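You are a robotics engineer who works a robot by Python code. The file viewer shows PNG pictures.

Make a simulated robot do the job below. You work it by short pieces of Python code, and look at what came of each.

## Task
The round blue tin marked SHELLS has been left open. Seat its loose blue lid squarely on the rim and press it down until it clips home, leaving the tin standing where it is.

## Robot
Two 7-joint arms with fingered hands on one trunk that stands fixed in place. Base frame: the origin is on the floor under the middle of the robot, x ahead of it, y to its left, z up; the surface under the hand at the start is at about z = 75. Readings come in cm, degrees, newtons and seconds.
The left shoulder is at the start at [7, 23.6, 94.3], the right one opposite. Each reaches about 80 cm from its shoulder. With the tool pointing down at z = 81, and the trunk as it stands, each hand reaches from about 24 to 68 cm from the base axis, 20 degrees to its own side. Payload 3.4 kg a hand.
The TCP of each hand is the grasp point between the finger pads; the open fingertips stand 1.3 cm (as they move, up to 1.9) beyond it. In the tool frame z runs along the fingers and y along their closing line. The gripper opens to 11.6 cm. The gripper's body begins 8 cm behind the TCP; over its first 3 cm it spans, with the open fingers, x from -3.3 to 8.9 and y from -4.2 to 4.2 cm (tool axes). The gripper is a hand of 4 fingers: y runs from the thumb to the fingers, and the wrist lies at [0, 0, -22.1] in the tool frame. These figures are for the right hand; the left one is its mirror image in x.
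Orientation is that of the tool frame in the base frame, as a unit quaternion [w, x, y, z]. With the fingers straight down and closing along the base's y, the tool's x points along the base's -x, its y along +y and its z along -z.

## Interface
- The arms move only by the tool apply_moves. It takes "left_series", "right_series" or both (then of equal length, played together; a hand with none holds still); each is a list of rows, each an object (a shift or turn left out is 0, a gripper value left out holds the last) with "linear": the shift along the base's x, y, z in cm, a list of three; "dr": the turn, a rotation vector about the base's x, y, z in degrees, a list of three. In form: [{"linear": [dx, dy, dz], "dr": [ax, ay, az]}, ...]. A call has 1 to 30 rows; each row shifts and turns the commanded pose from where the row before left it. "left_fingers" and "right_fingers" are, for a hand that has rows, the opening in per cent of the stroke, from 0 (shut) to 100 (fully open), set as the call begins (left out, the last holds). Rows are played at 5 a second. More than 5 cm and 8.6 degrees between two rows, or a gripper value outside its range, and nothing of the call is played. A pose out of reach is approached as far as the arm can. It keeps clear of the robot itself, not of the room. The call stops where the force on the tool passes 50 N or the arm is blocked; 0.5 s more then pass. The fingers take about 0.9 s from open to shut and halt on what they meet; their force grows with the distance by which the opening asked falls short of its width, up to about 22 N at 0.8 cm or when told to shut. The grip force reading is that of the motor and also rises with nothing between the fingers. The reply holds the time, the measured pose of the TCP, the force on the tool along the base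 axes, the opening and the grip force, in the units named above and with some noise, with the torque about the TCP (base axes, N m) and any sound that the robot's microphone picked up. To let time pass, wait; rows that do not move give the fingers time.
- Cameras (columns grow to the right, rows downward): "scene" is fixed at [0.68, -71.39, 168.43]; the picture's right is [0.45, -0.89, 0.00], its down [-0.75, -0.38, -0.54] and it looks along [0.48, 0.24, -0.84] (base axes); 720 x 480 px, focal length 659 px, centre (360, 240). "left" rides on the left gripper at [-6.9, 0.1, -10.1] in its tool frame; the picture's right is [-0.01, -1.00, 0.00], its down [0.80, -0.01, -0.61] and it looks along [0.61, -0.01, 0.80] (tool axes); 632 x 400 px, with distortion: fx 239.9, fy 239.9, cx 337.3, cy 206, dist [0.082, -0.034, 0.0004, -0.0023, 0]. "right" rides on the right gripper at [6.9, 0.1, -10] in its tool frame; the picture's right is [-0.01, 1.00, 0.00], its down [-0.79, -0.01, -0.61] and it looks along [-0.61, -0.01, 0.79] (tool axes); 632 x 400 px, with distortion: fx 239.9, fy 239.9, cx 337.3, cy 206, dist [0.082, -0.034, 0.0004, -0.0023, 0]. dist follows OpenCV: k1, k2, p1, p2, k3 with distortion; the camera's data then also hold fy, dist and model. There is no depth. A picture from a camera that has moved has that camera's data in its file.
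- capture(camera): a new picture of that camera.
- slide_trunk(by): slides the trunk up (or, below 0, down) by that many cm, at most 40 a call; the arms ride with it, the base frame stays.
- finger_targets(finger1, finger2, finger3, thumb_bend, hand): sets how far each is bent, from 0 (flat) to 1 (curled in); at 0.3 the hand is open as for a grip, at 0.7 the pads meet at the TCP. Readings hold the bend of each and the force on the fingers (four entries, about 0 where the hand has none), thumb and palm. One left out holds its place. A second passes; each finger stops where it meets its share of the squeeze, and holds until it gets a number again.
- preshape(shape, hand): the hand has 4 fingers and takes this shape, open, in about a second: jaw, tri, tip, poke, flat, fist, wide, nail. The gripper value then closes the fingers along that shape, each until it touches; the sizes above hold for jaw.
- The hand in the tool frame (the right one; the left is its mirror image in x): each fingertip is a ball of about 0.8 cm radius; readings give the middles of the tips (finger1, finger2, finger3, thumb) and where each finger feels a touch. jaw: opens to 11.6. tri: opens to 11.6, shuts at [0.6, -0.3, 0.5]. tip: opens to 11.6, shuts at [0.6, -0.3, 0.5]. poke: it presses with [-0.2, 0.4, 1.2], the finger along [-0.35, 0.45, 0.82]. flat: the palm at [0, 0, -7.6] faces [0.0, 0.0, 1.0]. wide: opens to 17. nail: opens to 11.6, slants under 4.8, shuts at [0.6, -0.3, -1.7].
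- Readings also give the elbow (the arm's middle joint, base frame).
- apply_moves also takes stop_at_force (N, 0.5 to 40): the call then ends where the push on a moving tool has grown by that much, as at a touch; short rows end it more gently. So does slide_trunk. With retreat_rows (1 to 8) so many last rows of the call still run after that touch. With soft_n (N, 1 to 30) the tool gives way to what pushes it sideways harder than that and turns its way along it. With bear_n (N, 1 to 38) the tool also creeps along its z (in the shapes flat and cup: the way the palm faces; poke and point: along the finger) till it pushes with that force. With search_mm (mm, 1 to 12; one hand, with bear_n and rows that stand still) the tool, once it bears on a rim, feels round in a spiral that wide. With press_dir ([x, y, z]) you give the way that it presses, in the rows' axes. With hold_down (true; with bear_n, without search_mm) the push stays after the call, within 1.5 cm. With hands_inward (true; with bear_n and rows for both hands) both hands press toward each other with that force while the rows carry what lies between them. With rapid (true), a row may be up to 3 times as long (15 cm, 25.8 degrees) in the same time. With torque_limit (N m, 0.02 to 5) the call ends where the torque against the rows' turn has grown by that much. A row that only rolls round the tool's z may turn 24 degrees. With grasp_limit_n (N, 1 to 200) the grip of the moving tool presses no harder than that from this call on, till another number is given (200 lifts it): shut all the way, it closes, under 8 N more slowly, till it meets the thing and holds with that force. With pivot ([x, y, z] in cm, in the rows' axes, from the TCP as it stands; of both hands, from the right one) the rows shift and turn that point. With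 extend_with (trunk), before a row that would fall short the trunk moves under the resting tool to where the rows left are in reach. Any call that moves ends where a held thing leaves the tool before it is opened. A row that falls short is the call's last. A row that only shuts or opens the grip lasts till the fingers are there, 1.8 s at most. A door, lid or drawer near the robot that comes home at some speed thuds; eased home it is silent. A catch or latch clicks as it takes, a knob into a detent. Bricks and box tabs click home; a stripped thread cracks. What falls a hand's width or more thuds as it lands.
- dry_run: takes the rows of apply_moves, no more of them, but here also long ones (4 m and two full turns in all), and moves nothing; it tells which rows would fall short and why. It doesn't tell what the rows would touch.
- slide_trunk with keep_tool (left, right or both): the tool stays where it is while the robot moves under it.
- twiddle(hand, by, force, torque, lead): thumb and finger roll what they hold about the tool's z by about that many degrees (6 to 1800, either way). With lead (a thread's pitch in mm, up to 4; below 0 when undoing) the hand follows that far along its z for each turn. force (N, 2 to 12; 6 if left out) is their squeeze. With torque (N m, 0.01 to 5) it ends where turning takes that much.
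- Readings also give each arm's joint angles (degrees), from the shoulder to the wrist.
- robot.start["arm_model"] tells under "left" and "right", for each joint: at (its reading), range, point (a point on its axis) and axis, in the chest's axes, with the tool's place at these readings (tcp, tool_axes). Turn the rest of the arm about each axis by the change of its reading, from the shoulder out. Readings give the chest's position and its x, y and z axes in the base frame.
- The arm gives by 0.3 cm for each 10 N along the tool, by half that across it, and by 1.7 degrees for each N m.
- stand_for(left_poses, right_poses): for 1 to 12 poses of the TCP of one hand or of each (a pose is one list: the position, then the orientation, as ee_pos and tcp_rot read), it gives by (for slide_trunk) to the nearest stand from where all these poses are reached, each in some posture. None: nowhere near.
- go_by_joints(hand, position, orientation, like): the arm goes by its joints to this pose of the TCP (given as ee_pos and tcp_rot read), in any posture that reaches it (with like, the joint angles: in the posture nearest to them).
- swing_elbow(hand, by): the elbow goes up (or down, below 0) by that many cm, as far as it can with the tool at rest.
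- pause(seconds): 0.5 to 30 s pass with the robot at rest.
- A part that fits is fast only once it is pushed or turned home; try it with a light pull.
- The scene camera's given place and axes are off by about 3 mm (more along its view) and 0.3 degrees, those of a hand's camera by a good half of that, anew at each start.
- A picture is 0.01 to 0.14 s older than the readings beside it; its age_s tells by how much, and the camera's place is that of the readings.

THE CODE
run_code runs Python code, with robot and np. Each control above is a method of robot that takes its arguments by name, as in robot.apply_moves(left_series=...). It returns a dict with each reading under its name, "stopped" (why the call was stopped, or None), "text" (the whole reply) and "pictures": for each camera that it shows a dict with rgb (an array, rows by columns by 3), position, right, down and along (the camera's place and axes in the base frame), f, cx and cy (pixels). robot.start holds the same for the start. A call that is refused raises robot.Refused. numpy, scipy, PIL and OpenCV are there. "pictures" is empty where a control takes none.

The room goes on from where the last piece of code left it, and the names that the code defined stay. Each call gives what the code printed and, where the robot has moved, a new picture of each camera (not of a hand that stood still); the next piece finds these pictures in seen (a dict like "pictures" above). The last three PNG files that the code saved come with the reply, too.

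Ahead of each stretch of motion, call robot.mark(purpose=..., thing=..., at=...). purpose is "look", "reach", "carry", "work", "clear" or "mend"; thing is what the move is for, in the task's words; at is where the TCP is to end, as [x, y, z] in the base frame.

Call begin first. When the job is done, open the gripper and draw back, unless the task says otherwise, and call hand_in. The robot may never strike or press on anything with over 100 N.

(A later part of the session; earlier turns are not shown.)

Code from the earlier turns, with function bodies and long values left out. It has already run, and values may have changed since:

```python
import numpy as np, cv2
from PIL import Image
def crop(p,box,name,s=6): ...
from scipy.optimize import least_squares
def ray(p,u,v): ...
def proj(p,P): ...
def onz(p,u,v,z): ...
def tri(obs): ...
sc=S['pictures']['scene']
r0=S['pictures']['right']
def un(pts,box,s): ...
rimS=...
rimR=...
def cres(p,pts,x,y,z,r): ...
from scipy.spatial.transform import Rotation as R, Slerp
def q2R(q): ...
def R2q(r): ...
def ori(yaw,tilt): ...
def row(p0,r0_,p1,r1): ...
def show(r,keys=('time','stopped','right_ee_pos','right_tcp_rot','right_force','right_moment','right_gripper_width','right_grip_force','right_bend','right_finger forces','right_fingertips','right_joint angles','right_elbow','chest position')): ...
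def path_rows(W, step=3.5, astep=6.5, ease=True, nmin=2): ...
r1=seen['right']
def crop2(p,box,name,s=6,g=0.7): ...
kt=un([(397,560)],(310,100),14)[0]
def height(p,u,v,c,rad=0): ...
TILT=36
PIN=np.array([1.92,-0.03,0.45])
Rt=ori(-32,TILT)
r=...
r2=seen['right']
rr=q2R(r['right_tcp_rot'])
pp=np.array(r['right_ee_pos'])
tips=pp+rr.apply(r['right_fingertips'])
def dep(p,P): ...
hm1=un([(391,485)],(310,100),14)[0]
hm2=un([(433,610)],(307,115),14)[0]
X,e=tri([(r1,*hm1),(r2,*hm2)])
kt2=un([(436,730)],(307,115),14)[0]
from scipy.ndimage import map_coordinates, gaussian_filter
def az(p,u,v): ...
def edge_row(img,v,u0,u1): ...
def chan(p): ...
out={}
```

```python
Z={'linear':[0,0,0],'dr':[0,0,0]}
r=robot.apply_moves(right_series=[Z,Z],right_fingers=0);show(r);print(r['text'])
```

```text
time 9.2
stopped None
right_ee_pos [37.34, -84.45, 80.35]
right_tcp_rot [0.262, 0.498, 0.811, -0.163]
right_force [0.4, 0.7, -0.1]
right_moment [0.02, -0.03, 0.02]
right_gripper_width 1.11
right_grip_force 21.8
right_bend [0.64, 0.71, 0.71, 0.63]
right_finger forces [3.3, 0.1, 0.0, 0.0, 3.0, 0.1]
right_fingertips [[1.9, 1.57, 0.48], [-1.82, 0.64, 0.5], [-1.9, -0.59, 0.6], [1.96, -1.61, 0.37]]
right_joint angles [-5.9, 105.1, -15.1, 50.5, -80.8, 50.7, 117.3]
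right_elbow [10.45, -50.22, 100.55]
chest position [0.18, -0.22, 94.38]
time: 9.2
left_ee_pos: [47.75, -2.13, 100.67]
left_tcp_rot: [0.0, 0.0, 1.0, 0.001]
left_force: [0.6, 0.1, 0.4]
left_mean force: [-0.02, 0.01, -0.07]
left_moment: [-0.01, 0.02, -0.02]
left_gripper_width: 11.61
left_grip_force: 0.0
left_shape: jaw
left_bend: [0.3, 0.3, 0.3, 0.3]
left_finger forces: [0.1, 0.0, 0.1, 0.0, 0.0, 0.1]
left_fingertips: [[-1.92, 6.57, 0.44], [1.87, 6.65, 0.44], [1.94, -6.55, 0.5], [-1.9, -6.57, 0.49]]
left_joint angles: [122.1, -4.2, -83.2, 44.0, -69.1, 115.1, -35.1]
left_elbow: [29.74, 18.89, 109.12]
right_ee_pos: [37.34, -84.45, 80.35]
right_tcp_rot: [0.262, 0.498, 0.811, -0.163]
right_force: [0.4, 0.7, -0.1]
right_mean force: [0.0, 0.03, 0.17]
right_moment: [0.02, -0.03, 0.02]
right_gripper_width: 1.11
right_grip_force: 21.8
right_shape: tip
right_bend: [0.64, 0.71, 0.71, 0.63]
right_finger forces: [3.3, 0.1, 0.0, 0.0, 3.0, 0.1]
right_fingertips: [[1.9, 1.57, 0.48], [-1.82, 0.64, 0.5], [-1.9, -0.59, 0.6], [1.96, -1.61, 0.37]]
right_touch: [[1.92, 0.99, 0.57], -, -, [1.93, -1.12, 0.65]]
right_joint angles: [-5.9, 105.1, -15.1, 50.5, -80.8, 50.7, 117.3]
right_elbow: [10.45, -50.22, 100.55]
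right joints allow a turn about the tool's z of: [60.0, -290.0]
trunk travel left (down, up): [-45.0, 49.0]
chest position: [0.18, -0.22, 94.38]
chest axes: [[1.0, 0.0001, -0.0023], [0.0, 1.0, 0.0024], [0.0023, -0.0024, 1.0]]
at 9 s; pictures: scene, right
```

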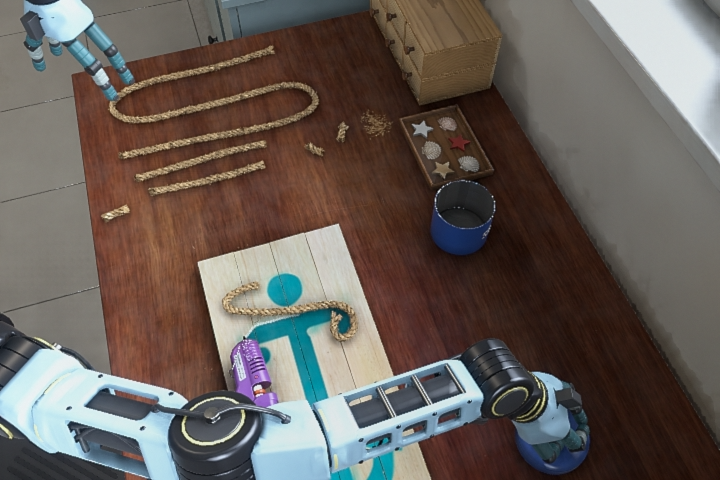

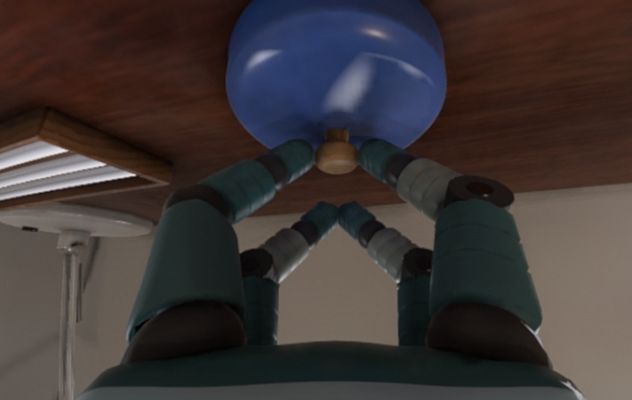

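```python
r3=seen['right'];rg=r
def pose(r): return np.array(r['right_ee_pos']),q2R(r['right_tcp_rot'])
p0,rr0=pose(r)
Rw=ori(-36,TILT);pw=np.array([56.5,-68.0,90.5])-Rw.apply(PIN)
robot.mark(purpose='carry',thing='blue lid',at=(np.array([63.1,-58.4,86])-Rt.apply(PIN)).tolist())
rows=[{'linear':[0,0,dz],'dr':[0,0,0]} for dz in (0.4,0.8,1.1,1.2)]
r=robot.apply_moves(right_series=rows);show(r)
```

```text
time 11.2
stopped None
right_ee_pos [37.24, -84.31, 83.75]
right_tcp_rot [0.264, 0.496, 0.811, -0.163]
right_force [-0.7, -0.1, 0.0]
right_moment [0.03, 0.0, 0.0]
right_gripper_width 1.18
right_grip_force 22.0
right_bend [0.66, 0.72, 0.72, 0.64]
right_finger forces [18.1, 0.0, 0.0, 0.0, 17.7, 0.1]
right_fingertips [[1.89, 1.43, 0.37], [-1.89, 0.5, 0.28], [-1.94, -0.54, 0.35], [1.88, -1.46, 0.34]]
right_joint angles [-6.1, 107.6, -12.5, 48.7, -79.2, 54.5, 115.1]
right_elbow [10.73, -49.88, 101.87]
chest position [0.17, -0.23, 94.38]
at 11 s; pictures: scene, right
```

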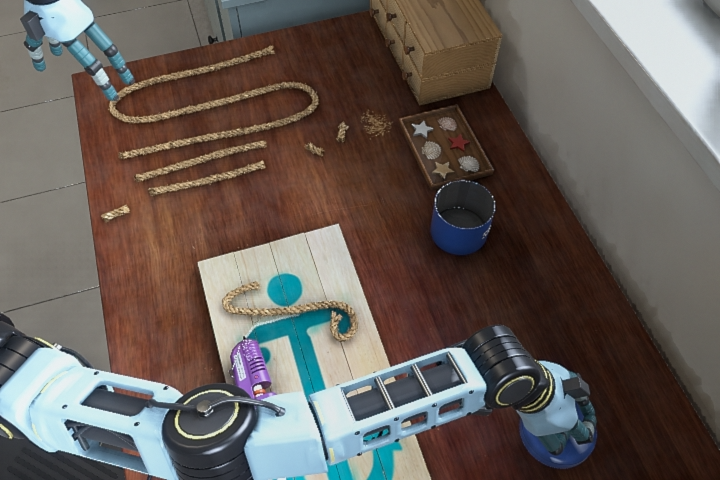

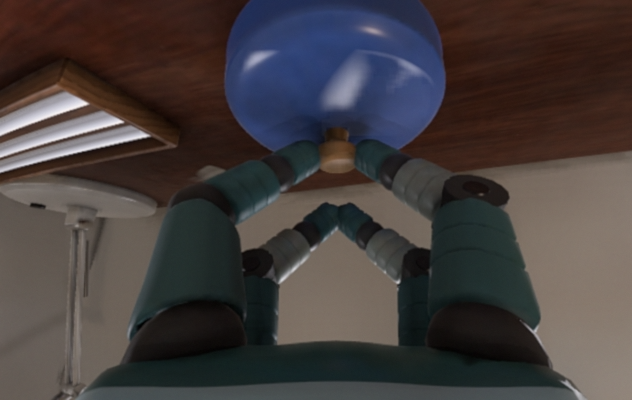

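```python
r4=seen['right'];p4,R4=pose(r)
camT={k:R4.inv().apply(np.array(r4[k])-(p4 if k=='position' else 0)) for k in('position','right','down','along')}
def cam_at(p,Rr):
    c=dict(r4);c.update({k:Rr.apply(camT[k])+(p if k=='position' else 0) for k in camT});return c
th=np.linspace(0,2*np.pi,73)
def circ(x,y,z,rad): return np.stack([x+rad*np.cos(th),y+rad*np.sin(th),np.full_like(th,z)],1)
ims=[]
for pin,yaw in (([56.0,-67.5,90.5],-36),([54.0,-68,90.5],-32),([52,-68,90],-32),([63.1,-58.4,88.5],-32)):
    Rw=ori(yaw,TILT);c=cam_at(np.array(pin)-Rw.apply(PIN),Rw);im=r4['rgb'].copy()
    for z in(83.4,75.2): cv2.polylines(im,[proj(c,circ(63.1,-58.4,z,4.75)).round().astype(np.int32)],True,(0,255,0),1)
    ims.append(im)
Image.fromarray(np.vstack([np.hstack(ims[:2]),np.hstack(ims[2:])])).save('a.png')
```

```text
at 11 s; pictures: a.png
```

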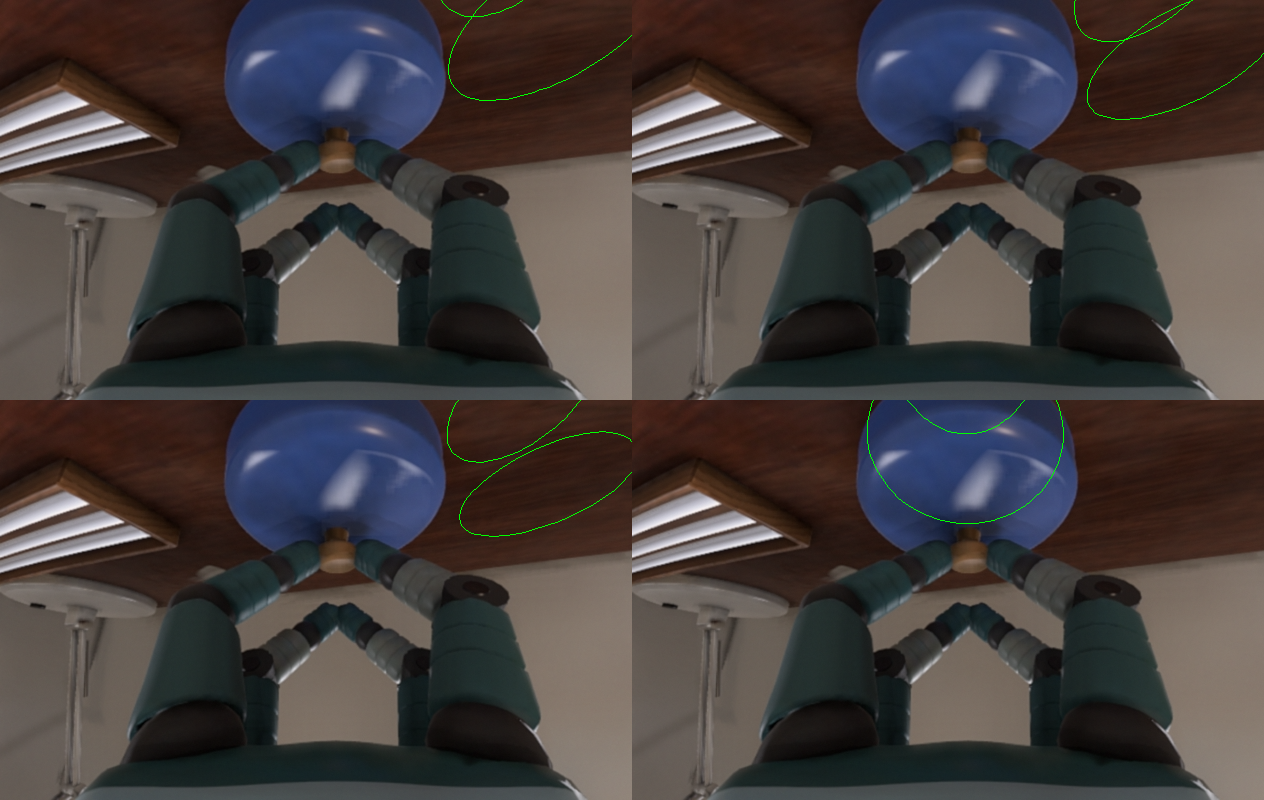

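```python
Rt=ori(-32,TILT)
pw=np.array([52.3,-67.3,89.5])-Rt.apply(PIN)
Rm=ori(-52,TILT)
rows=path_rows([(p4,R4),(np.array([41.5,-77.8,87.0])-Rm.apply(PIN),Rm),(pw,Rt)],step=2.6,astep=4)
t=robot.dry_run(right_series=rows)['text'];print(len(rows),t)
if t.startswith('every'):
    r=robot.apply_moves(right_series=rows);show(r)
```

```text
12 every row is in reach
right fingertips at the last pose, as now bent (base frame): [[53.1, -66.0, 89.6], [55.2, -68.4, 91.9], [54.7, -69.3, 91.9], [51.5, -68.5, 89.7]]
time 14.1
stopped None
right_ee_pos [53.3, -68.12, 91.05]
right_tcp_rot [0.294, 0.265, 0.914, -0.086]
right_force [0.3, -0.4, -0.4]
right_moment [-0.03, -0.03, 0.03]
right_gripper_width 1.17
right_grip_force 22.3
right_bend [0.66, 0.72, 0.72, 0.64]
right_finger forces [17.7, 0.1, 0.0, 0.1, 17.5, 0.1]
right_fingertips [[1.89, 1.43, 0.37], [-1.89, 0.5, 0.28], [-1.94, -0.54, 0.35], [1.88, -1.46, 0.34]]
right_joint angles [-22.7, 120.4, 9.9, 57.7, -64.9, 57.1, 101.3]
right_elbow [15.18, -46.81, 106.6]
chest position [0.22, -0.19, 94.38]
at 14 s; pictures: scene, right
```

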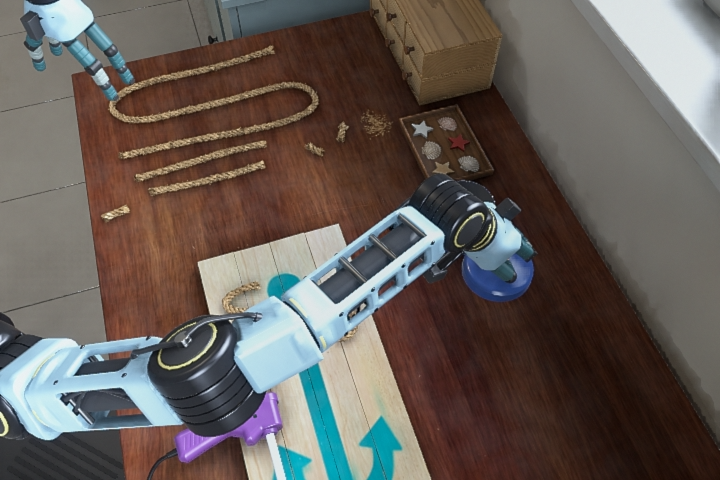

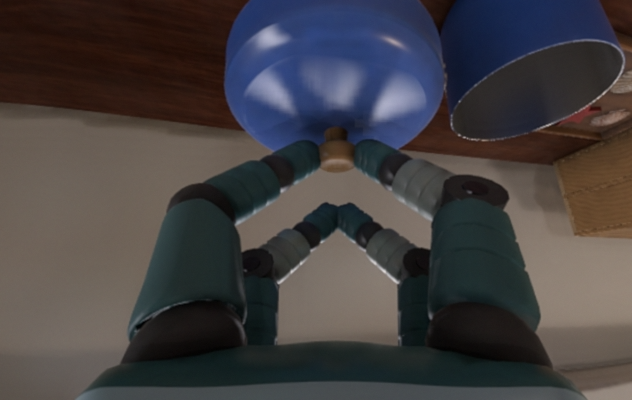

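```python
r5=seen['right'];s5=seen['scene'];p5,R5=pose(r)
crop2(r5,(432,0,632,160),'a.png',6)
crop2(r5,(215,0,465,190),'b.png',4)
crop2(s5,(440,200,560,320),'c.png',7)
```

```text
at 14 s; pictures: a.png, b.png, c.png
```

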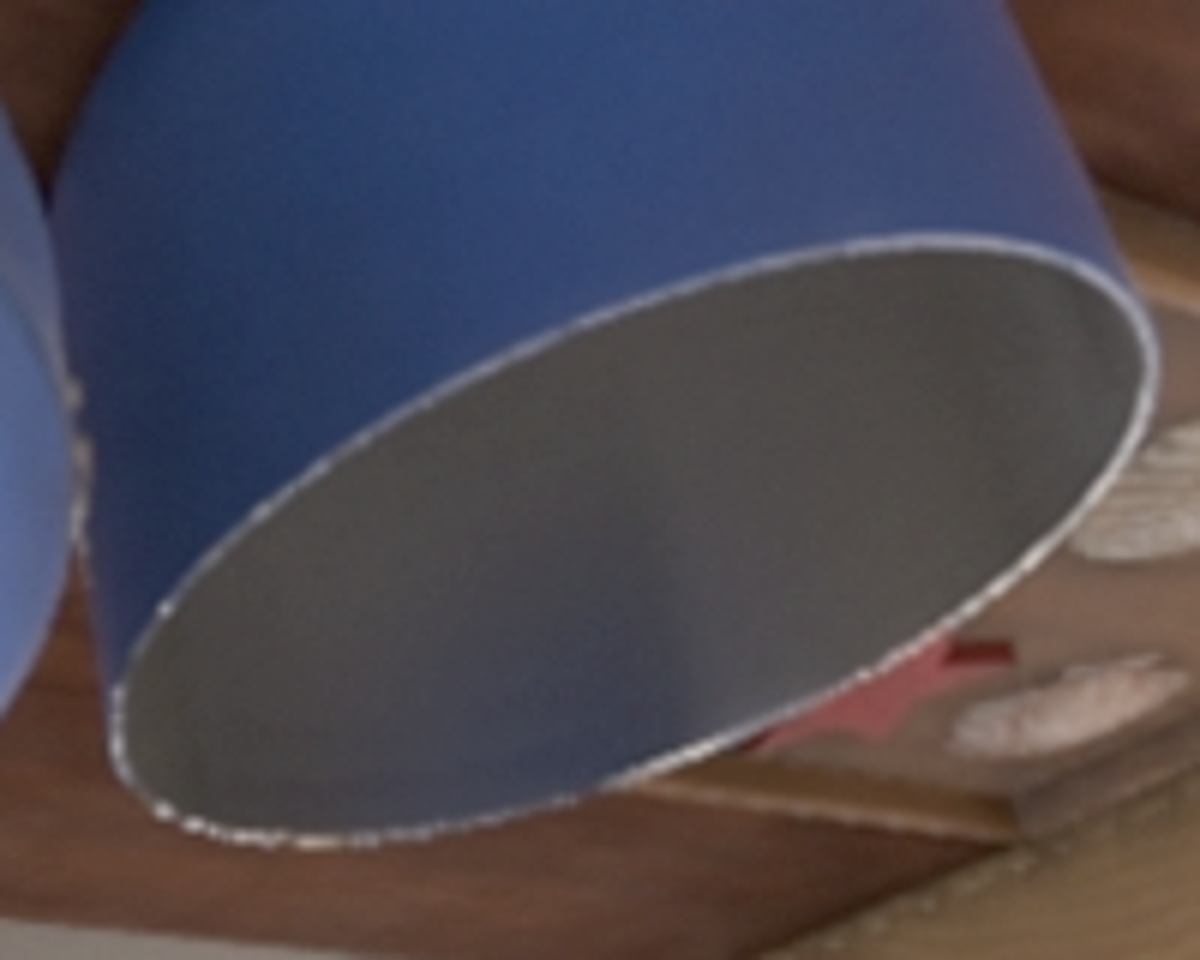

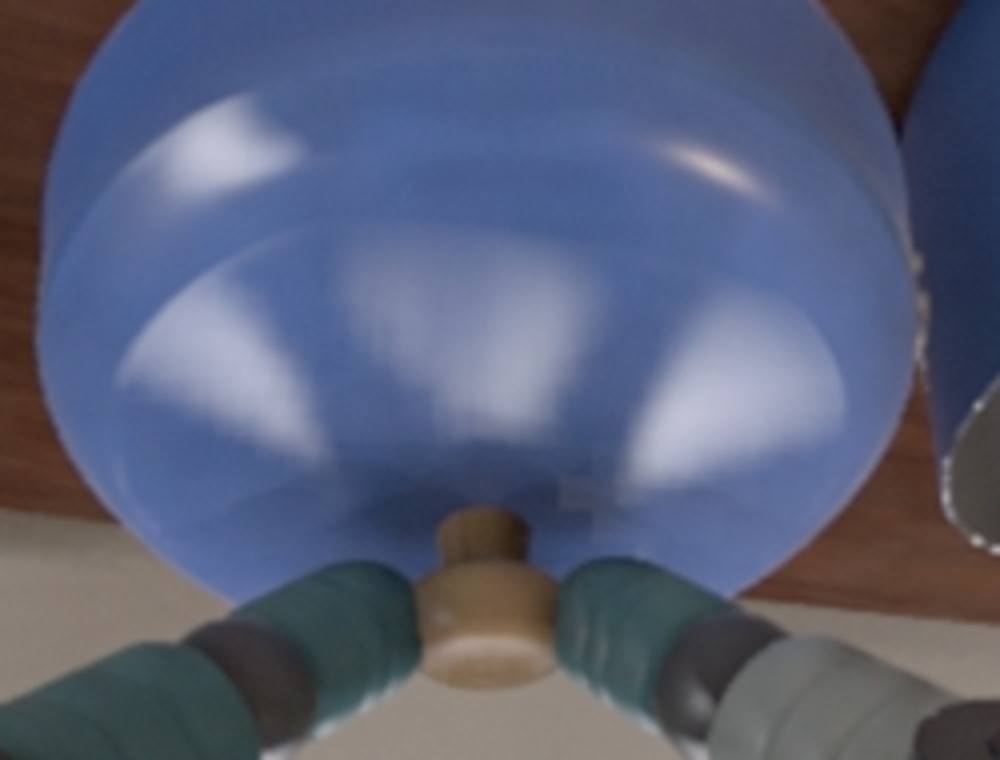

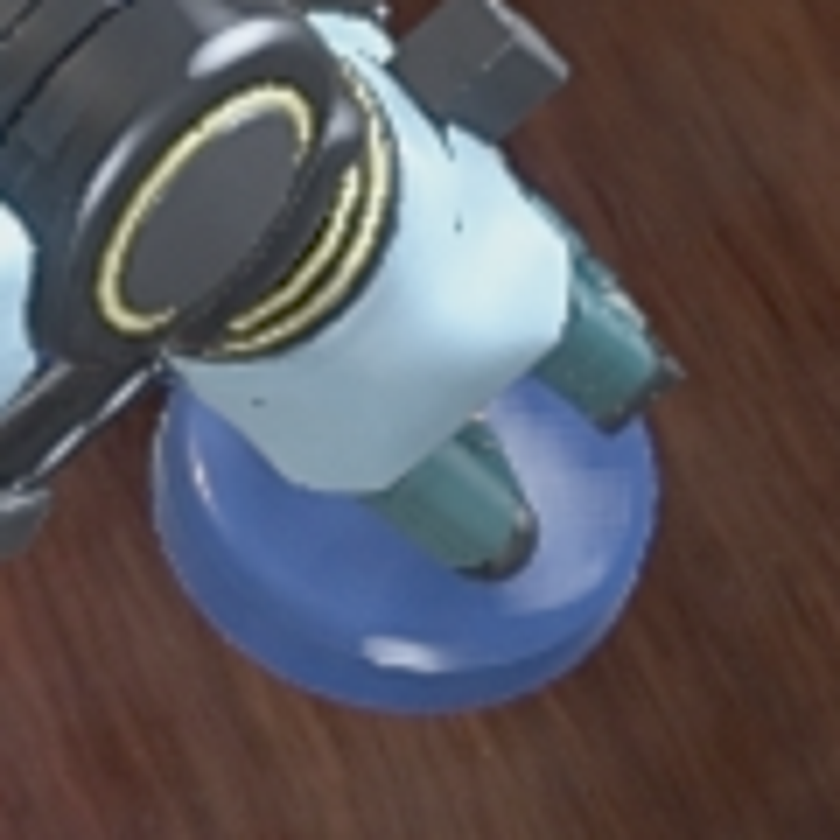

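```python
rim5=un([(117,730),(122,690),(166,608),(260,514),(320,467),(420,404),(520,351),(600,317),(700,283),(850,247),(950,239),(1050,255),(1115,290),(1150,355),(1135,430),(1095,495),(1030,563),(970,608),(865,675),(710,747),(630,777),(480,822),(320,843),(240,837),(163,809),(128,775)],(432,0),6)
for z in (83.0,83.3,83.6):
    f=least_squares(lambda a:cres(r5,rim5,a[0],a[1],z,a[2]),[63,-58,4.7]);print(z,f.x.round(3),np.abs(f.fun).max().round(3))
f=least_squares(lambda a:cres(r5,rim5,*a)+cres(r0,rimR,*a),[63,-58,83,4.7]);print('r5+r0',f.x)
f=least_squares(lambda a:cres(r5,rim5,*a)+cres(sc,rimS,*a),[63,-58,83,4.7]);print('r5+sc',f.x,f.fun.round(2))
f=least_squares(lambda a:cres(r5,rim5,*a)+cres(sc,rimS,*a)+cres(r0,rimR,*a),[63,-58,83,4.7]);print('all',f.x)
from scipy.spatial import ConvexHull
th2=np.linspace(0,2*np.pi,180,endpoint=False)
def body(prof,c,Rl):
    P=np.concatenate([np.stack([rad*np.cos(th2),rad*np.sin(th2),np.full_like(th2,z)],1) for rad,z in prof]);return Rl.apply(P)+c
def lidprof(Rr,h,a,b):
    return [(Rr,0)]+[(Rr-a+a*np.cos(t),h+b*np.sin(t)) for t in np.linspace(0,np.pi/2,8)]
def hull_eq(p,P): return ConvexHull(proj(p,P)).equations
def sd(eq,pts): return (pts@eq[:,:2].T+eq[:,2]).max(1)
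def edges(p,P,ok,w=4.0,n=140):
    uv=proj(p,P);H=uv[ConvexHull(uv).vertices];H=np.vstack([H,H[:1]])
    s=np.r_[0,np.cumsum(np.linalg.norm(np.diff(H,axis=0),axis=1))];t=np.linspace(0,s[-1],n,endpoint=False)
    Q=np.stack([np.interp(t,s,H[:,0]),np.interp(t,s,H[:,1])],1);T=np.roll(Q,-1,0)-np.roll(Q,1,0);N=np.stack([T[:,1],-T[:,0]],1);N/=np.linalg.norm(N,axis=1)[:,None]
    a=p['rgb'].astype(float);img=gaussian_filter(a[...,2]-a[...,0],0.6);o=[]
    for q,nn in zip(Q,N):
        if not ok(*q): continue
        ts=np.arange(-w,w,0.1);pts=q+ts[:,None]*nn;val=map_coordinates(img,[pts[:,1],pts[:,0]],order=1)
        g=-np.gradient(val);g=np.clip(g-0.4*g.max(),0,None)
        if val[0]-val[-1]>15: o.append(q+nn*(g*ts).sum()/g.sum())
    return np.array(o)
I=R.identity()
c0=np.array([36.71,-83.19,75.1]);pr=[4.97,1.6,0.6,0.6]
oks={'r1':lambda u,v:not(320<u<356 and v>140),'r2':lambda u,v:v>4 and (v<135 or 298<u<310 or 364<u<377),'r0':lambda u,v:not(50<u<72 and v>122),'sc':lambda u,v:True}
cams={'r1':r1,'r2':r2,'r0':r0,'sc':sc}
x=np.r_[c0,pr]
for it in range(2):
    E={k:edges(cams[k],body(lidprof(*x[3:]),x[:3],I),oks[k]) for k in cams}
    f=least_squares(lambda x:np.concatenate([sd(hull_eq(cams[k],body(lidprof(*x[3:]),x[:3],I)),E[k]) for k in('r1','r2')]),x,loss='soft_l1',diff_step=1e-5);x=f.x
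    print(x.round(3),f.fun.std())
xl=x.copy()
for k in cams:
    ff=least_squares(lambda c:sd(hull_eq(cams[k],body(lidprof(*xl[3:]),np.r_[c,xl[2]],I)),E[k]),xl[:2],diff_step=1e-5);print(k,ff.x.round(2),ff.fun.mean().round(2),ff.fun.std().round(2))
```

```text
83.0 [ 63.639 -58.537   4.773] 0.077
83.3 [ 63.152 -58.619   4.655] 0.076
83.6 [ 62.666 -58.701   4.538] 0.074
r5+r0 [ 63.09865762 -58.58761246  83.30058067   4.65137126]
r5+sc [ 63.27790285 -58.49388414  83.20508843   4.70561229] [ 0.05  0.05  0.05  0.01  0.01 -0.02 -0.02 -0.04 -0.07 -0.06 -0.06 -0.09
 -0.1  -0.11 -0.12 -0.11 -0.07 -0.1  -0.06 -0.08 -0.07  0.07  0.14  0.12
  0.08  0.07  0.06 -0.05  0.   -0.07 -0.08 -0.14 -0.07 -0.1  -0.06  0.05
  0.08  0.19  0.14  0.21  0.17  0.16  0.03]
all [ 63.18042546 -58.51382666  83.25240338   4.68721347]
[ 36.792 -83.329  75.082   5.014   1.369   1.3     0.802] 0.461197977160032
[ 36.807 -83.354  75.059   5.027   1.346   1.363   0.853] 0.48876702983073955
r1 [ 36.77 -83.37] -0.03 0.21
r2 [ 36.82 -83.35] 0.06 0.44
r0 [ 36.6  -83.35] -0.14 0.13
sc [ 36.84 -83.16] -0.15 0.32
at 14 s; pictures: none, as the robot has not moved
```

```python
def adj(p,dp,dr,dpw=np.zeros(3),drw=np.zeros(3)):
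    M=np.array([p['right'],p['down'],p['along']]).T
    U,_,Vt=np.linalg.svd(M);M=U@Vt
    M2=R.from_rotvec(drw,degrees=True).as_matrix()@M@R.from_rotvec(dr,degrees=True).as_matrix()
    q=dict(p);q.update(position=np.array(p['position'])+M@dp+dpw,right=M2[:,0],down=M2[:,1],along=M2[:,2]);return q
# initial lid-in-hand
cl5=p5+R5.apply(q2R(rg['right_tcp_rot']).inv().apply(xl[:3]-np.array(rg['right_ee_pos'])))
ok5=lambda u,v:v>4 and v<145 and not(u>430 and 25<v<100)
oks5=lambda u,v:v>268 or (u>528 and v>262)
E5=edges(r5,body(lidprof(*xl[3:]),cl5,I),ok5,w=7);Es5=edges(s5,body(lidprof(*xl[3:]),cl5,I),oks5,w=4)
def tinprof(Rr,h): return [(Rr-0.15,0),(Rr,0.15),(Rr,h)]
Ttin=body(tinprof(4.72,8.2),np.array([63.15,-58.55,75.1]),I)
Et={'sc':edges(sc,Ttin,lambda u,v:v>218 and not(u>480 and v<242),w=3,n=80),'r0':edges(r0,Ttin,lambda u,v:v<252,w=3,n=60),'r5':edges(r5,Ttin,lambda u,v:(4<v<28 and u<470) or (4<v<40 and u>580) or (100<v<112 and u<460),w=5,n=250)}
# subpixel rim ridge
def ridge(p,c,rad,ok,w=2.5,n=90):
    t=np.linspace(0,2*np.pi,n,endpoint=False);Q=proj(p,np.stack([c[0]+rad*np.cos(t),c[1]+rad*np.sin(t),np.full(n,c[2])],1))
    T=np.roll(Q,-1,0)-np.roll(Q,1,0);N=np.stack([T[:,1],-T[:,0]],1);N/=np.linalg.norm(N,axis=1)[:,None]
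    img=p['rgb'][...,1].astype(float);o=[]
    for q,nn in zip(Q,N):
        ts=np.arange(-w,w,0.1);pts=q+ts[:,None]*nn;val=map_coordinates(img,[pts[:,1],pts[:,0]],order=3)
        b=max(val[0],val[-1]);g=np.clip(val-(b+val.max())/2,0,None)
        if val.max()-b>20 and ok(*q): o.append(q+nn*(g*ts).sum()/g.sum())
    return np.array(o)
Rim={'sc':ridge(sc,[63.07,-58.43,83.32],4.75,lambda u,v:True),'r0':ridge(r0,[63.07,-58.5,83.32],4.68,lambda u,v:True,n=50),'r5':ridge(r5,[63.15,-58.62,83.3],4.655,lambda u,v:True,w=3.5)}
print({k:len(v) for k,v in Rim.items()},{k:len(v) for k,v in Et.items()},len(E5),len(Es5))
def draw(p,box,s,sets):
    a=(255*(p['rgb']/255.)**0.7).astype(np.uint8);im=np.array(Image.fromarray(a).crop(box).resize(((box[2]-box[0])*s,(box[3]-box[1])*s),Image.BICUBIC))
    for pts,col in sets:
        for u,v in pts: cv2.circle(im,(int((u-box[0]+.5)*s),int((v-box[1]+.5)*s)),2,col,-1)
    return im
Image.fromarray(draw(r5,(215,0,632,180),3,[(E5,(0,255,0)),(Et['r5'],(255,0,0)),(Rim['r5'],(255,255,0))])).save('a.png')
Image.fromarray(np.hstack([draw(sc,(420,170,510,260),6,[(Et['sc'],(255,0,0)),(Rim['sc'],(255,255,0))]),draw(s5,(455,220,545,310),6,[(Es5,(0,255,0))]),draw(r0,(220,200,310,290),6,[(Et['r0'],(255,0,0)),(Rim['r0'],(255,255,0))])])).save('b.png')
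```

```text
{'sc': 76, 'r0': 29, 'r5': 79} {'sc': 30, 'r0': 32, 'r5': 31} 50 76
at 14 s; pictures: a.png, b.png
```

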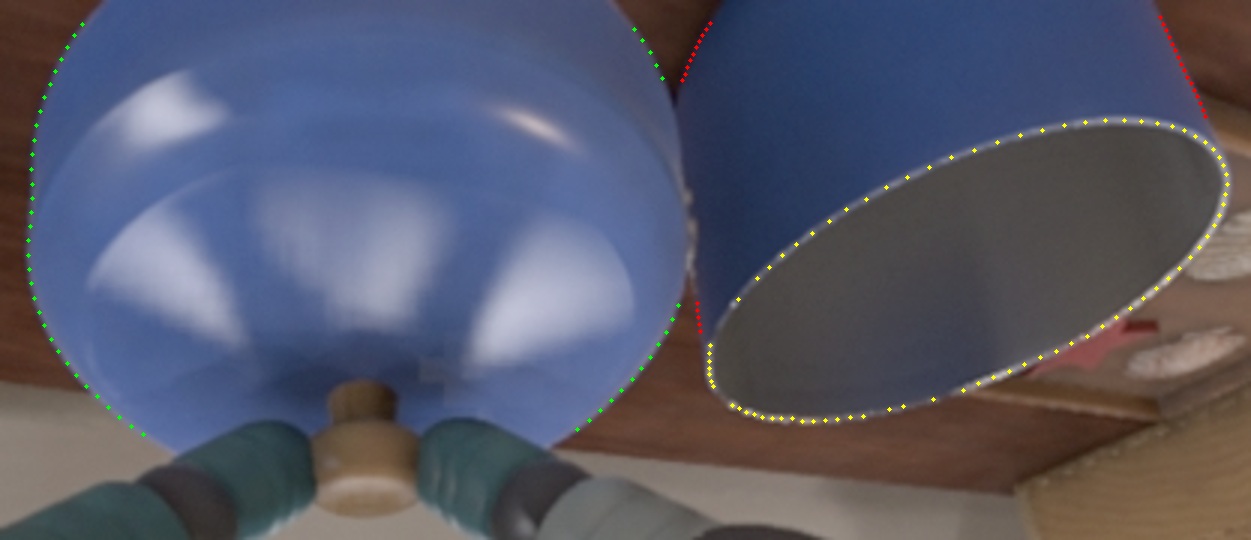

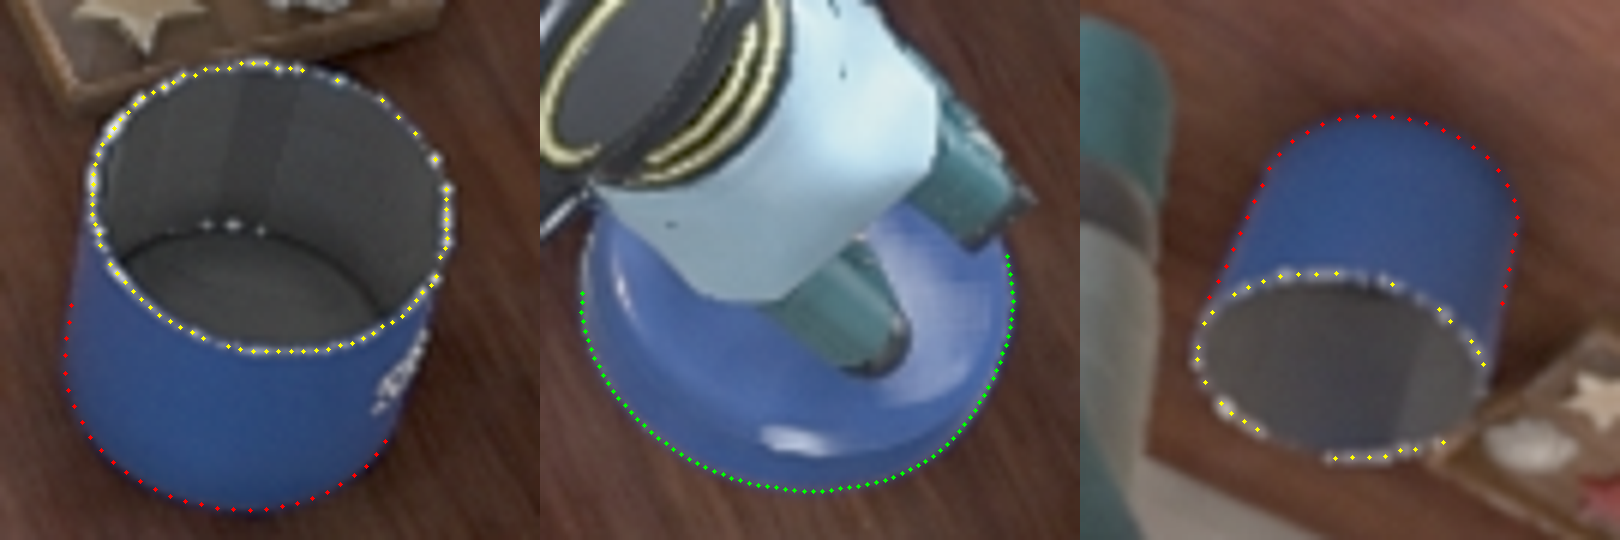

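```python
names=dict(hp=(np.zeros(3),.17),hr=(np.zeros(3),.2),sp=(np.zeros(3),np.array([.3,.3,.6])),sr=(np.zeros(3),.3),
 lid=(xl[:3].copy(),3),prof=(xl[3:].copy(),1),tin=(np.array([63.15,-58.55]),3),tz=(np.array([83.3]),2),tr=(np.array([4.7]),1),wall=(np.array([.07]),.05),
 l5=(cl5.copy(),2),t5=(np.zeros(2),8),kh=(np.array([4.4]),1),ks=(np.array([2.65]),1),bias=(np.zeros(2),.3))
for k in('r0','r1','r2','r5'): names[k+'p']=(np.zeros(3),.03);names[k+'r']=(np.zeros(3),.08)
x0=np.concatenate([v[0] for v in names.values()]);sig=np.concatenate([np.ones(len(v[0]))*v[1] for v in names.values()])
def unpack(x):
    o={};i=0
    for k,v in names.items(): o[k]=x[i:i+len(v[0])];i+=len(v[0])
    return o
raw={'r0':r0,'r1':r1,'r2':r2,'r5':r5}
ktobs={'sc':un([(466,350)],(500,385),8)[0],'r0':un([(170,262)],(20,60),4)[0],'r1':kt,'r2':kt2}
kt5=un([(490,661)],(215,0),4)[0]
stem={'r1':un([(385,215)],(310,100),14)[0],'r2':un([(433,185)],(307,115),14)[0],'r5':un([(484,506)],(215,0),4)[0]}
def resid(x,parts=False):
    o=unpack(x);C={k:adj(raw[k],o['hp'],o['hr'],o[k+'p'],o[k+'r']) for k in raw};C['sc']=adj(sc,o['sp'],o['sr'])
    out={};b=lambda k:o['bias'][0 if k=='sc' else 1]
    LP=lidprof(*o['prof']);B=body(LP,o['lid'],I)
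    for k in E: out['lid'+k]=(sd(hull_eq(C[k],B),E[k])-b(k))/0.6
    Rl=R.from_rotvec(np.r_[o['t5'],0],degrees=True);B5=body(LP,o['l5'],Rl)
    out['l5']=(sd(hull_eq(C['r5'],B5),E5)-b('r5'))/0.6;out['s5']=(sd(hull_eq(C['sc'],B5),Es5)-b('sc'))/0.6
    T=body(tinprof(o['tr'][0]+o['wall'][0],o['tz'][0]-o['lid'][2]),np.r_[o['tin'],o['lid'][2]],I);RM=body([(o['tr'][0],0)],np.r_[o['tin'],o['tz']],I)
    for k in Et: out['tin'+k]=(sd(hull_eq(C[k],T),Et[k])-b(k))/0.8;out['rim'+k]=sd(hull_eq(C[k],RM),Rim[k])/0.6
    out['kt']=np.concatenate([proj(C[k],o['lid']+[0,0,o['kh'][0]])[0]-ktobs[k] for k in ktobs]+[proj(C['r5'],o['l5']+Rl.apply([0,0,o['kh'][0]]))[0]-kt5])/0.5
    ss=[]
    for k in stem:
        c,Rq=(o['l5'],Rl) if k=='r5' else (o['lid'],I)
        d=C[k]['position']-c;d[2]=0;d*=0.53/np.linalg.norm(d)
        ss.append(proj(C[k],c+Rq.apply(d+[0,0,o['ks'][0]]))[0]-stem[k])
    out['stem']=np.concatenate(ss)/0.6
    out['prior']=(x-x0)/sig
    return out if parts else np.concatenate(list(out.values()))
f=least_squares(lambda d:resid(x0+d),np.zeros_like(x0),diff_step=None,x_scale=sig.clip(0,.3),loss='soft_l1',f_scale=2,jac='3-point',max_nfev=25)
xb=x0+f.x;ob=unpack(xb);cov=np.linalg.inv(f.jac.T@f.jac);sg=unpack(np.sqrt(np.diag(cov)))
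for k in ob: print(k,ob[k].round(3),sg[k].round(3))
print({k:round(float(np.sqrt((v**2).mean())),2) for k,v in resid(xb,True).items()})
idx=unpack(np.arange(len(x0)))
J=np.zeros((3,len(x0)));J[0,idx['tin'][0]]=1;J[1,idx['tin'][1]]=1;J[2,idx['tz'][0]]=1
for i in range(3):J[i,idx['l5'][i]]=-1
print('lid->rim',J@xb,np.sqrt(np.diag(J@cov@J.T)))
```

```text
hp [ 0.012 -0.018 -0.089] [0.091 0.131 0.098]
hr [-0.073  0.15  -0.157] [0.087 0.112 0.084]
sp [ 0.136 -0.36  -0.133] [0.211 0.218 0.144]
sr [-0.124 -0.     0.312] [0.118 0.132 0.122]
lid [ 36.768 -83.201  75.177] [0.093 0.099 0.155]
prof [4.989 1.354 1.251 0.795] [0.024 0.031 0.272 0.085]
tin [ 63.428 -58.462] [0.112 0.125]
tz [83.054] [0.15]
tr [4.741] [0.015]
wall [0.073] [0.012]
l5 [ 52.288 -67.428  85.831] [0.097 0.105 0.152]
t5 [-0.532  1.49 ] [0.289 0.382]
kh [4.226] [0.026]
ks [2.506] [0.026]
bias [0.124 0.053] [0.136 0.13 ]
r0p [0.005 0.01  0.006] [0.03 0.03 0.03]
r0r [-0.007  0.008  0.084] [0.073 0.069 0.077]
r1p [ 0.019 -0.    -0.005] [0.026 0.024 0.025]
r1r [-0.007 -0.028  0.031] [0.068 0.072 0.076]
r2p [-0.011 -0.     0.017] [0.025 0.024 0.027]
r2r [-0.03   0.003 -0.014] [0.075 0.073 0.077]
r5p [-0.015 -0.009 -0.02 ] [0.03  0.028 0.029]
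r5r [ 0.039  0.004 -0.047] [0.072 0.065 0.075]
{'lidr1': 0.33, 'lidr2': 0.71, 'lidr0': 0.19, 'lidsc': 0.51, 'l5': 0.5, 's5': 0.25, 'tinsc': 0.29, 'rimsc': 0.37, 'tinr0': 0.25, 'rimr0': 0.41, 'tinr5': 0.22, 'rimr5': 0.44, 'kt': 0.46, 'stem': 0.32, 'prior': 0.4}
lid->rim [11.13921388  8.96624836 -2.77710764] [0.04851255 0.03720193 0.03793362]
at 14 s; pictures: none, as the robot has not moved
```

```python
Rl5=R.from_rotvec(np.r_[ob['t5'],0],degrees=True)
lidT=R5.inv().apply(ob['l5']-p5);lidRT=R5.inv()*Rl5
rimC=np.r_[ob['tin'],ob['tz']]
Rp=Rl5.inv()*R5
ph=rimC+[0,0,0.8]-Rp.apply(lidT);print(ph,lidT)
def lidnow(r):
    p,Rr=pose(r);n=(Rr*lidRT).apply([0,0,1]);return (p+Rr.apply(lidT)-rimC).round(2),np.degrees(n[:2]).round(2)
robot.mark(purpose='carry',thing='blue lid',at=(ph-[0,0,0.8]).tolist())
mid=p5+(ph-p5)*0.65;mid[2]=p5[2]-0.6
rows=path_rows([(p5,R5),(mid,Rp),(ph,Rp)],step=2.0)
t=robot.dry_run(right_series=rows)['text'];print(len(rows),t)
if t.startswith('every'):
    r=robot.apply_moves(right_series=rows);show(r);print(lidnow(r))
```

```text
[ 64.3032684  -59.20227738  89.09078321] [4.03883782 0.05009398 3.52427202]
9 every row is in reach
right fingertips at the last pose, as now bent (base frame): [[64.2, -57.0, 87.7], [66.2, -59.5, 89.9], [65.7, -60.4, 89.9], [62.5, -59.5, 87.7]]
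time 16.6
stopped None
right_ee_pos [64.31, -58.84, 89.13]
right_tcp_rot [0.304, 0.267, 0.911, -0.08]
right_force [0.0, 0.6, -0.6]
right_moment [0.0, -0.01, 0.0]
right_gripper_width 1.17
right_grip_force 22.1
right_bend [0.66, 0.72, 0.72, 0.64]
right_finger forces [17.7, 0.1, 0.0, 0.0, 17.5, 0.0]
right_fingertips [[1.92, 1.37, 0.38], [-1.89, 0.5, 0.28], [-1.94, -0.54, 0.35], [1.88, -1.46, 0.34]]
right_joint angles [-47.4, 137.1, 20.3, 46.6, -54.3, 51.9, 110.2]
right_elbow [24.15, -41.52, 106.48]
chest position [0.25, -0.23, 94.51]
(array([-0.01,  0.35,  0.84]), array([0.14, 0.17]))
at 17 s; pictures: scene, right
```

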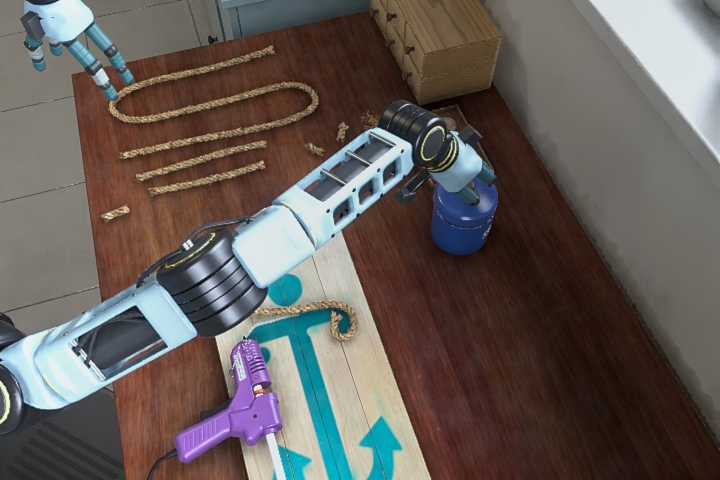

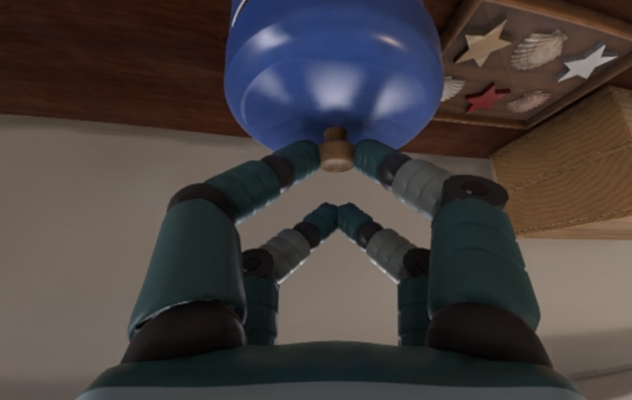

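```python
r6=seen['right'];s6=seen['scene'];p6,R6=pose(r)
def cal(p,kind): return adj(p,ob['hp'],ob['hr']) if kind=='h' else adj(p,ob['sp'],ob['sr'])
LP=lidprof(*ob['prof'])
def hullpts(p,P):
    uv=proj(p,P);return uv[ConvexHull(uv).vertices]
def overlay(sp,hp,pz,Rz):
    B=body(LP,pz+Rz.apply(lidT),Rz*lidRT);RM=body([(ob['tr'][0],0)],rimC,I)
    Cs,Ch=cal(sp,'s'),cal(hp,'h')
    Image.fromarray(np.hstack([draw(sp,(420,165,515,260),7,[]),draw(sp,(420,165,515,260),7,[(hullpts(Cs,B)[::3],(0,255,0)),(proj(Cs,RM)[::4],(255,255,0))])])).save('a.png')
    Image.fromarray(draw(hp,(205,0,465,110),5,[(hullpts(Ch,B)[::3],(0,255,0)),(proj(Ch,RM)[::2],(255,255,0))])).save('b.png')
    return B,Cs,Ch
B6,Cs,Ch=overlay(s6,r6,p6,R6)
Es6=edges(Cs,B6,lambda u,v:(u>490 and v<212 and v>185) or (u<438 and 190<v<205),w=3)
E6=edges(Ch,B6,lambda u,v:(v>35 and v<145) and (u<300 or v>110),w=3)
print(len(Es6),sd(hull_eq(Cs,B6),Es6).round(2),sd(hull_eq(Ch,B6),E6).round(2))
print(robot.pause.__doc__)
```

```text
31 [-1.21 -1.18 -1.16 -1.24 -1.35 -1.36 -1.39  1.49  1.51  1.5   1.5   1.5
  1.59  1.64  1.64  1.59  1.56  1.57  1.54  1.52  1.43  1.47  1.42  1.37
  1.24  1.12  1.07 -1.14 -1.2  -1.18 -1.21] [ 2.5   2.25  2.16  2.52 -2.78 -2.58  1.49  1.58  1.72  1.75  1.93  2.08
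  2.1   2.22  2.3   2.35  2.28  2.45  2.62  2.66  2.49]
None
at 17 s; pictures: a.png, b.png
```

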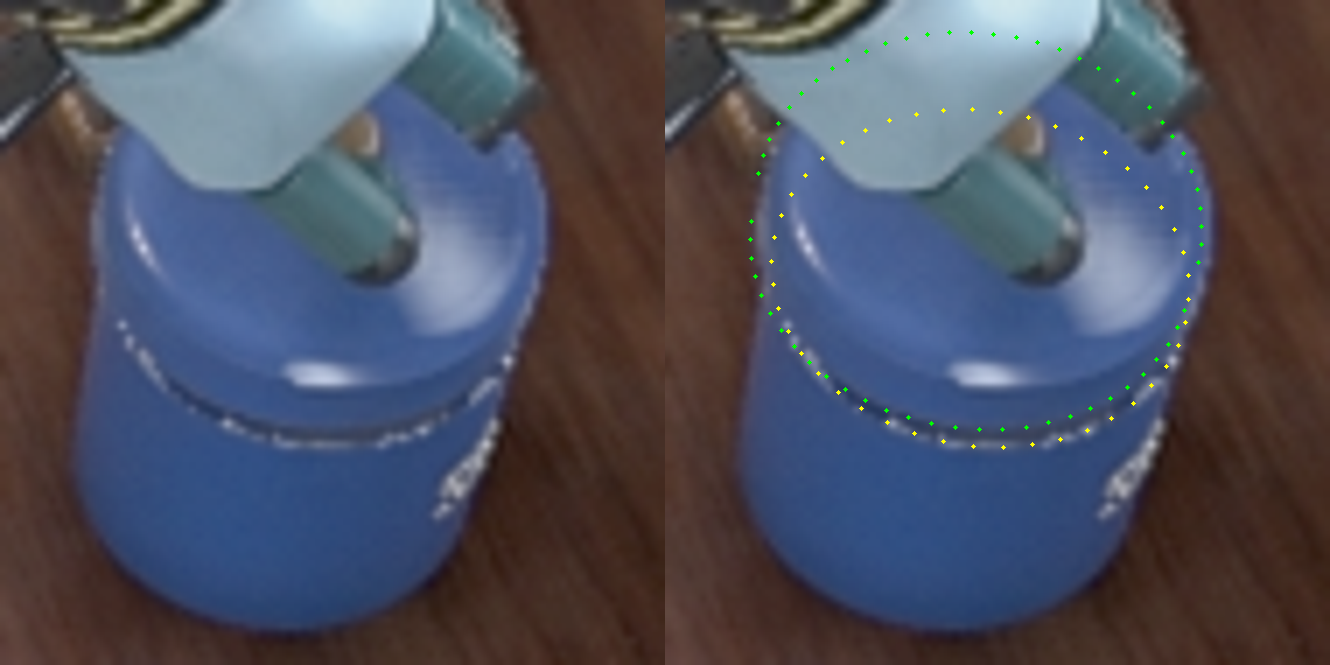

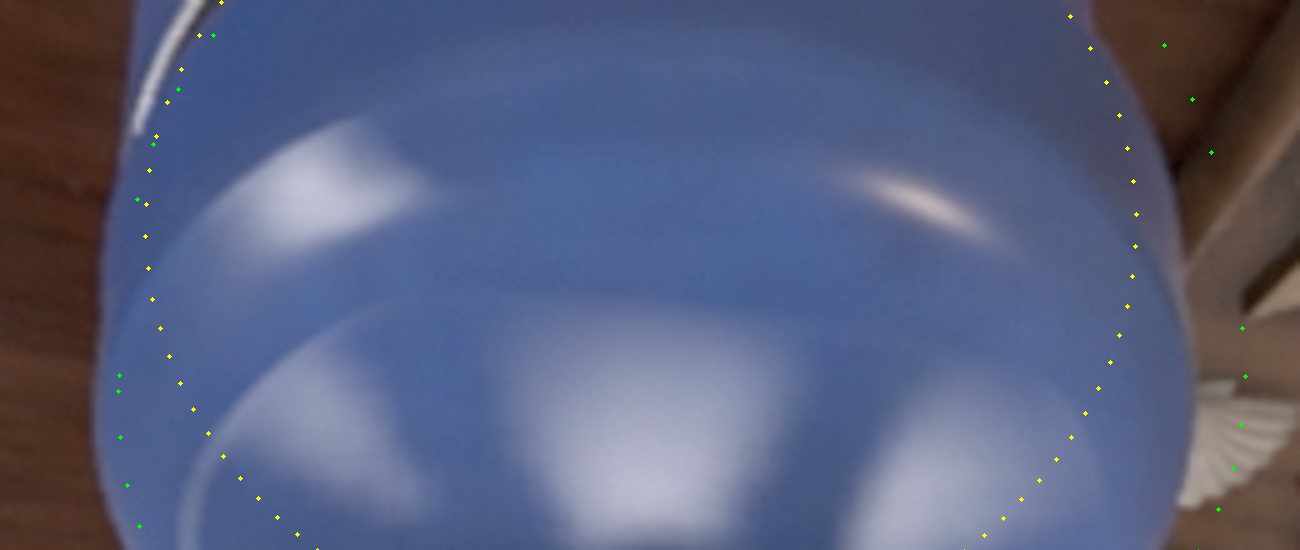

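```python
c=robot.capture(camera='right');print(c.keys());show(c)
r6=c['pictures']['right'];print(seen['right']['position'],r6['position'])
s6=robot.capture(camera='scene')['pictures']['scene']
def pose_from_cam(p):
    M=np.array([p['right'],p['down'],p['along']]).T;Mt=np.array([camT['right'],camT['down'],camT['along']]).T
    Rr=R.from_matrix(M@np.linalg.inv(Mt));return np.array(p['position'])-Rr.apply(camT['position']),Rr
p6,R6=pose_from_cam(r6);print(p6,R2q(R6),(p6+R6.apply(lidT)-rimC).round(2),np.degrees((R6*lidRT).apply([0,0,1])[:2]))
B6,Cs,Ch=overlay(s6,r6,p6,R6)
Es6=edges(Cs,B6,lambda u,v:(u>490 and v<212 and v>185) or (u<438 and 190<v<205),w=3)
E6=edges(Ch,B6,lambda u,v:(v>35 and v<145) and (u<300 or v>110),w=3)
print(len(Es6),sd(hull_eq(Cs,B6),Es6).round(2),sd(hull_eq(Ch,B6),E6).round(2))
```

```text
dict_keys(['stopped', 'text', 'taken', 'pictures'])
time None
stopped None
right_ee_pos None
right_tcp_rot None
right_force None
right_moment None
right_gripper_width None
right_grip_force None
right_bend None
right_finger forces None
right_fingertips None
right_joint angles None
right_elbow None
chest position None
[ 54.69 -52.98  92.97] [ 54.69 -52.98  92.97]
[ 64.42547322 -59.22231205  88.9630184 ] [np.float64(0.3053203169882621), np.float64(0.26587403069089044), np.float64(0.9110302019621394), np.float64(-0.07819510823056719)] [ 0.12 -0.03  0.67] [-0.04286919  0.06023289]
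32 [ 0.95  1.09  1.17  1.18  1.13  1.09  0.98  0.09  0.01 -0.22 -0.25 -0.42
 -0.36 -0.4  -0.44 -0.54 -0.68 -0.73 -0.85 -0.89 -0.91 -1.   -1.05 -0.99
 -1.08 -1.1  -1.17 -1.3   1.03  0.88  0.82  0.86] [-0.4  -0.75 -1.   -1.04 -0.94 -1.13 -1.12 -0.96 -0.88 -0.77  0.14  0.16
  0.18  0.28  0.54  0.74  0.78  0.97  1.25  1.43  1.62  1.58  1.75  1.8
  1.81  1.83  1.7   1.64  1.59  1.43  1.75  2.15  2.31  2.32  2.37  2.37]
at 17 s; pictures: a.png, b.png
```

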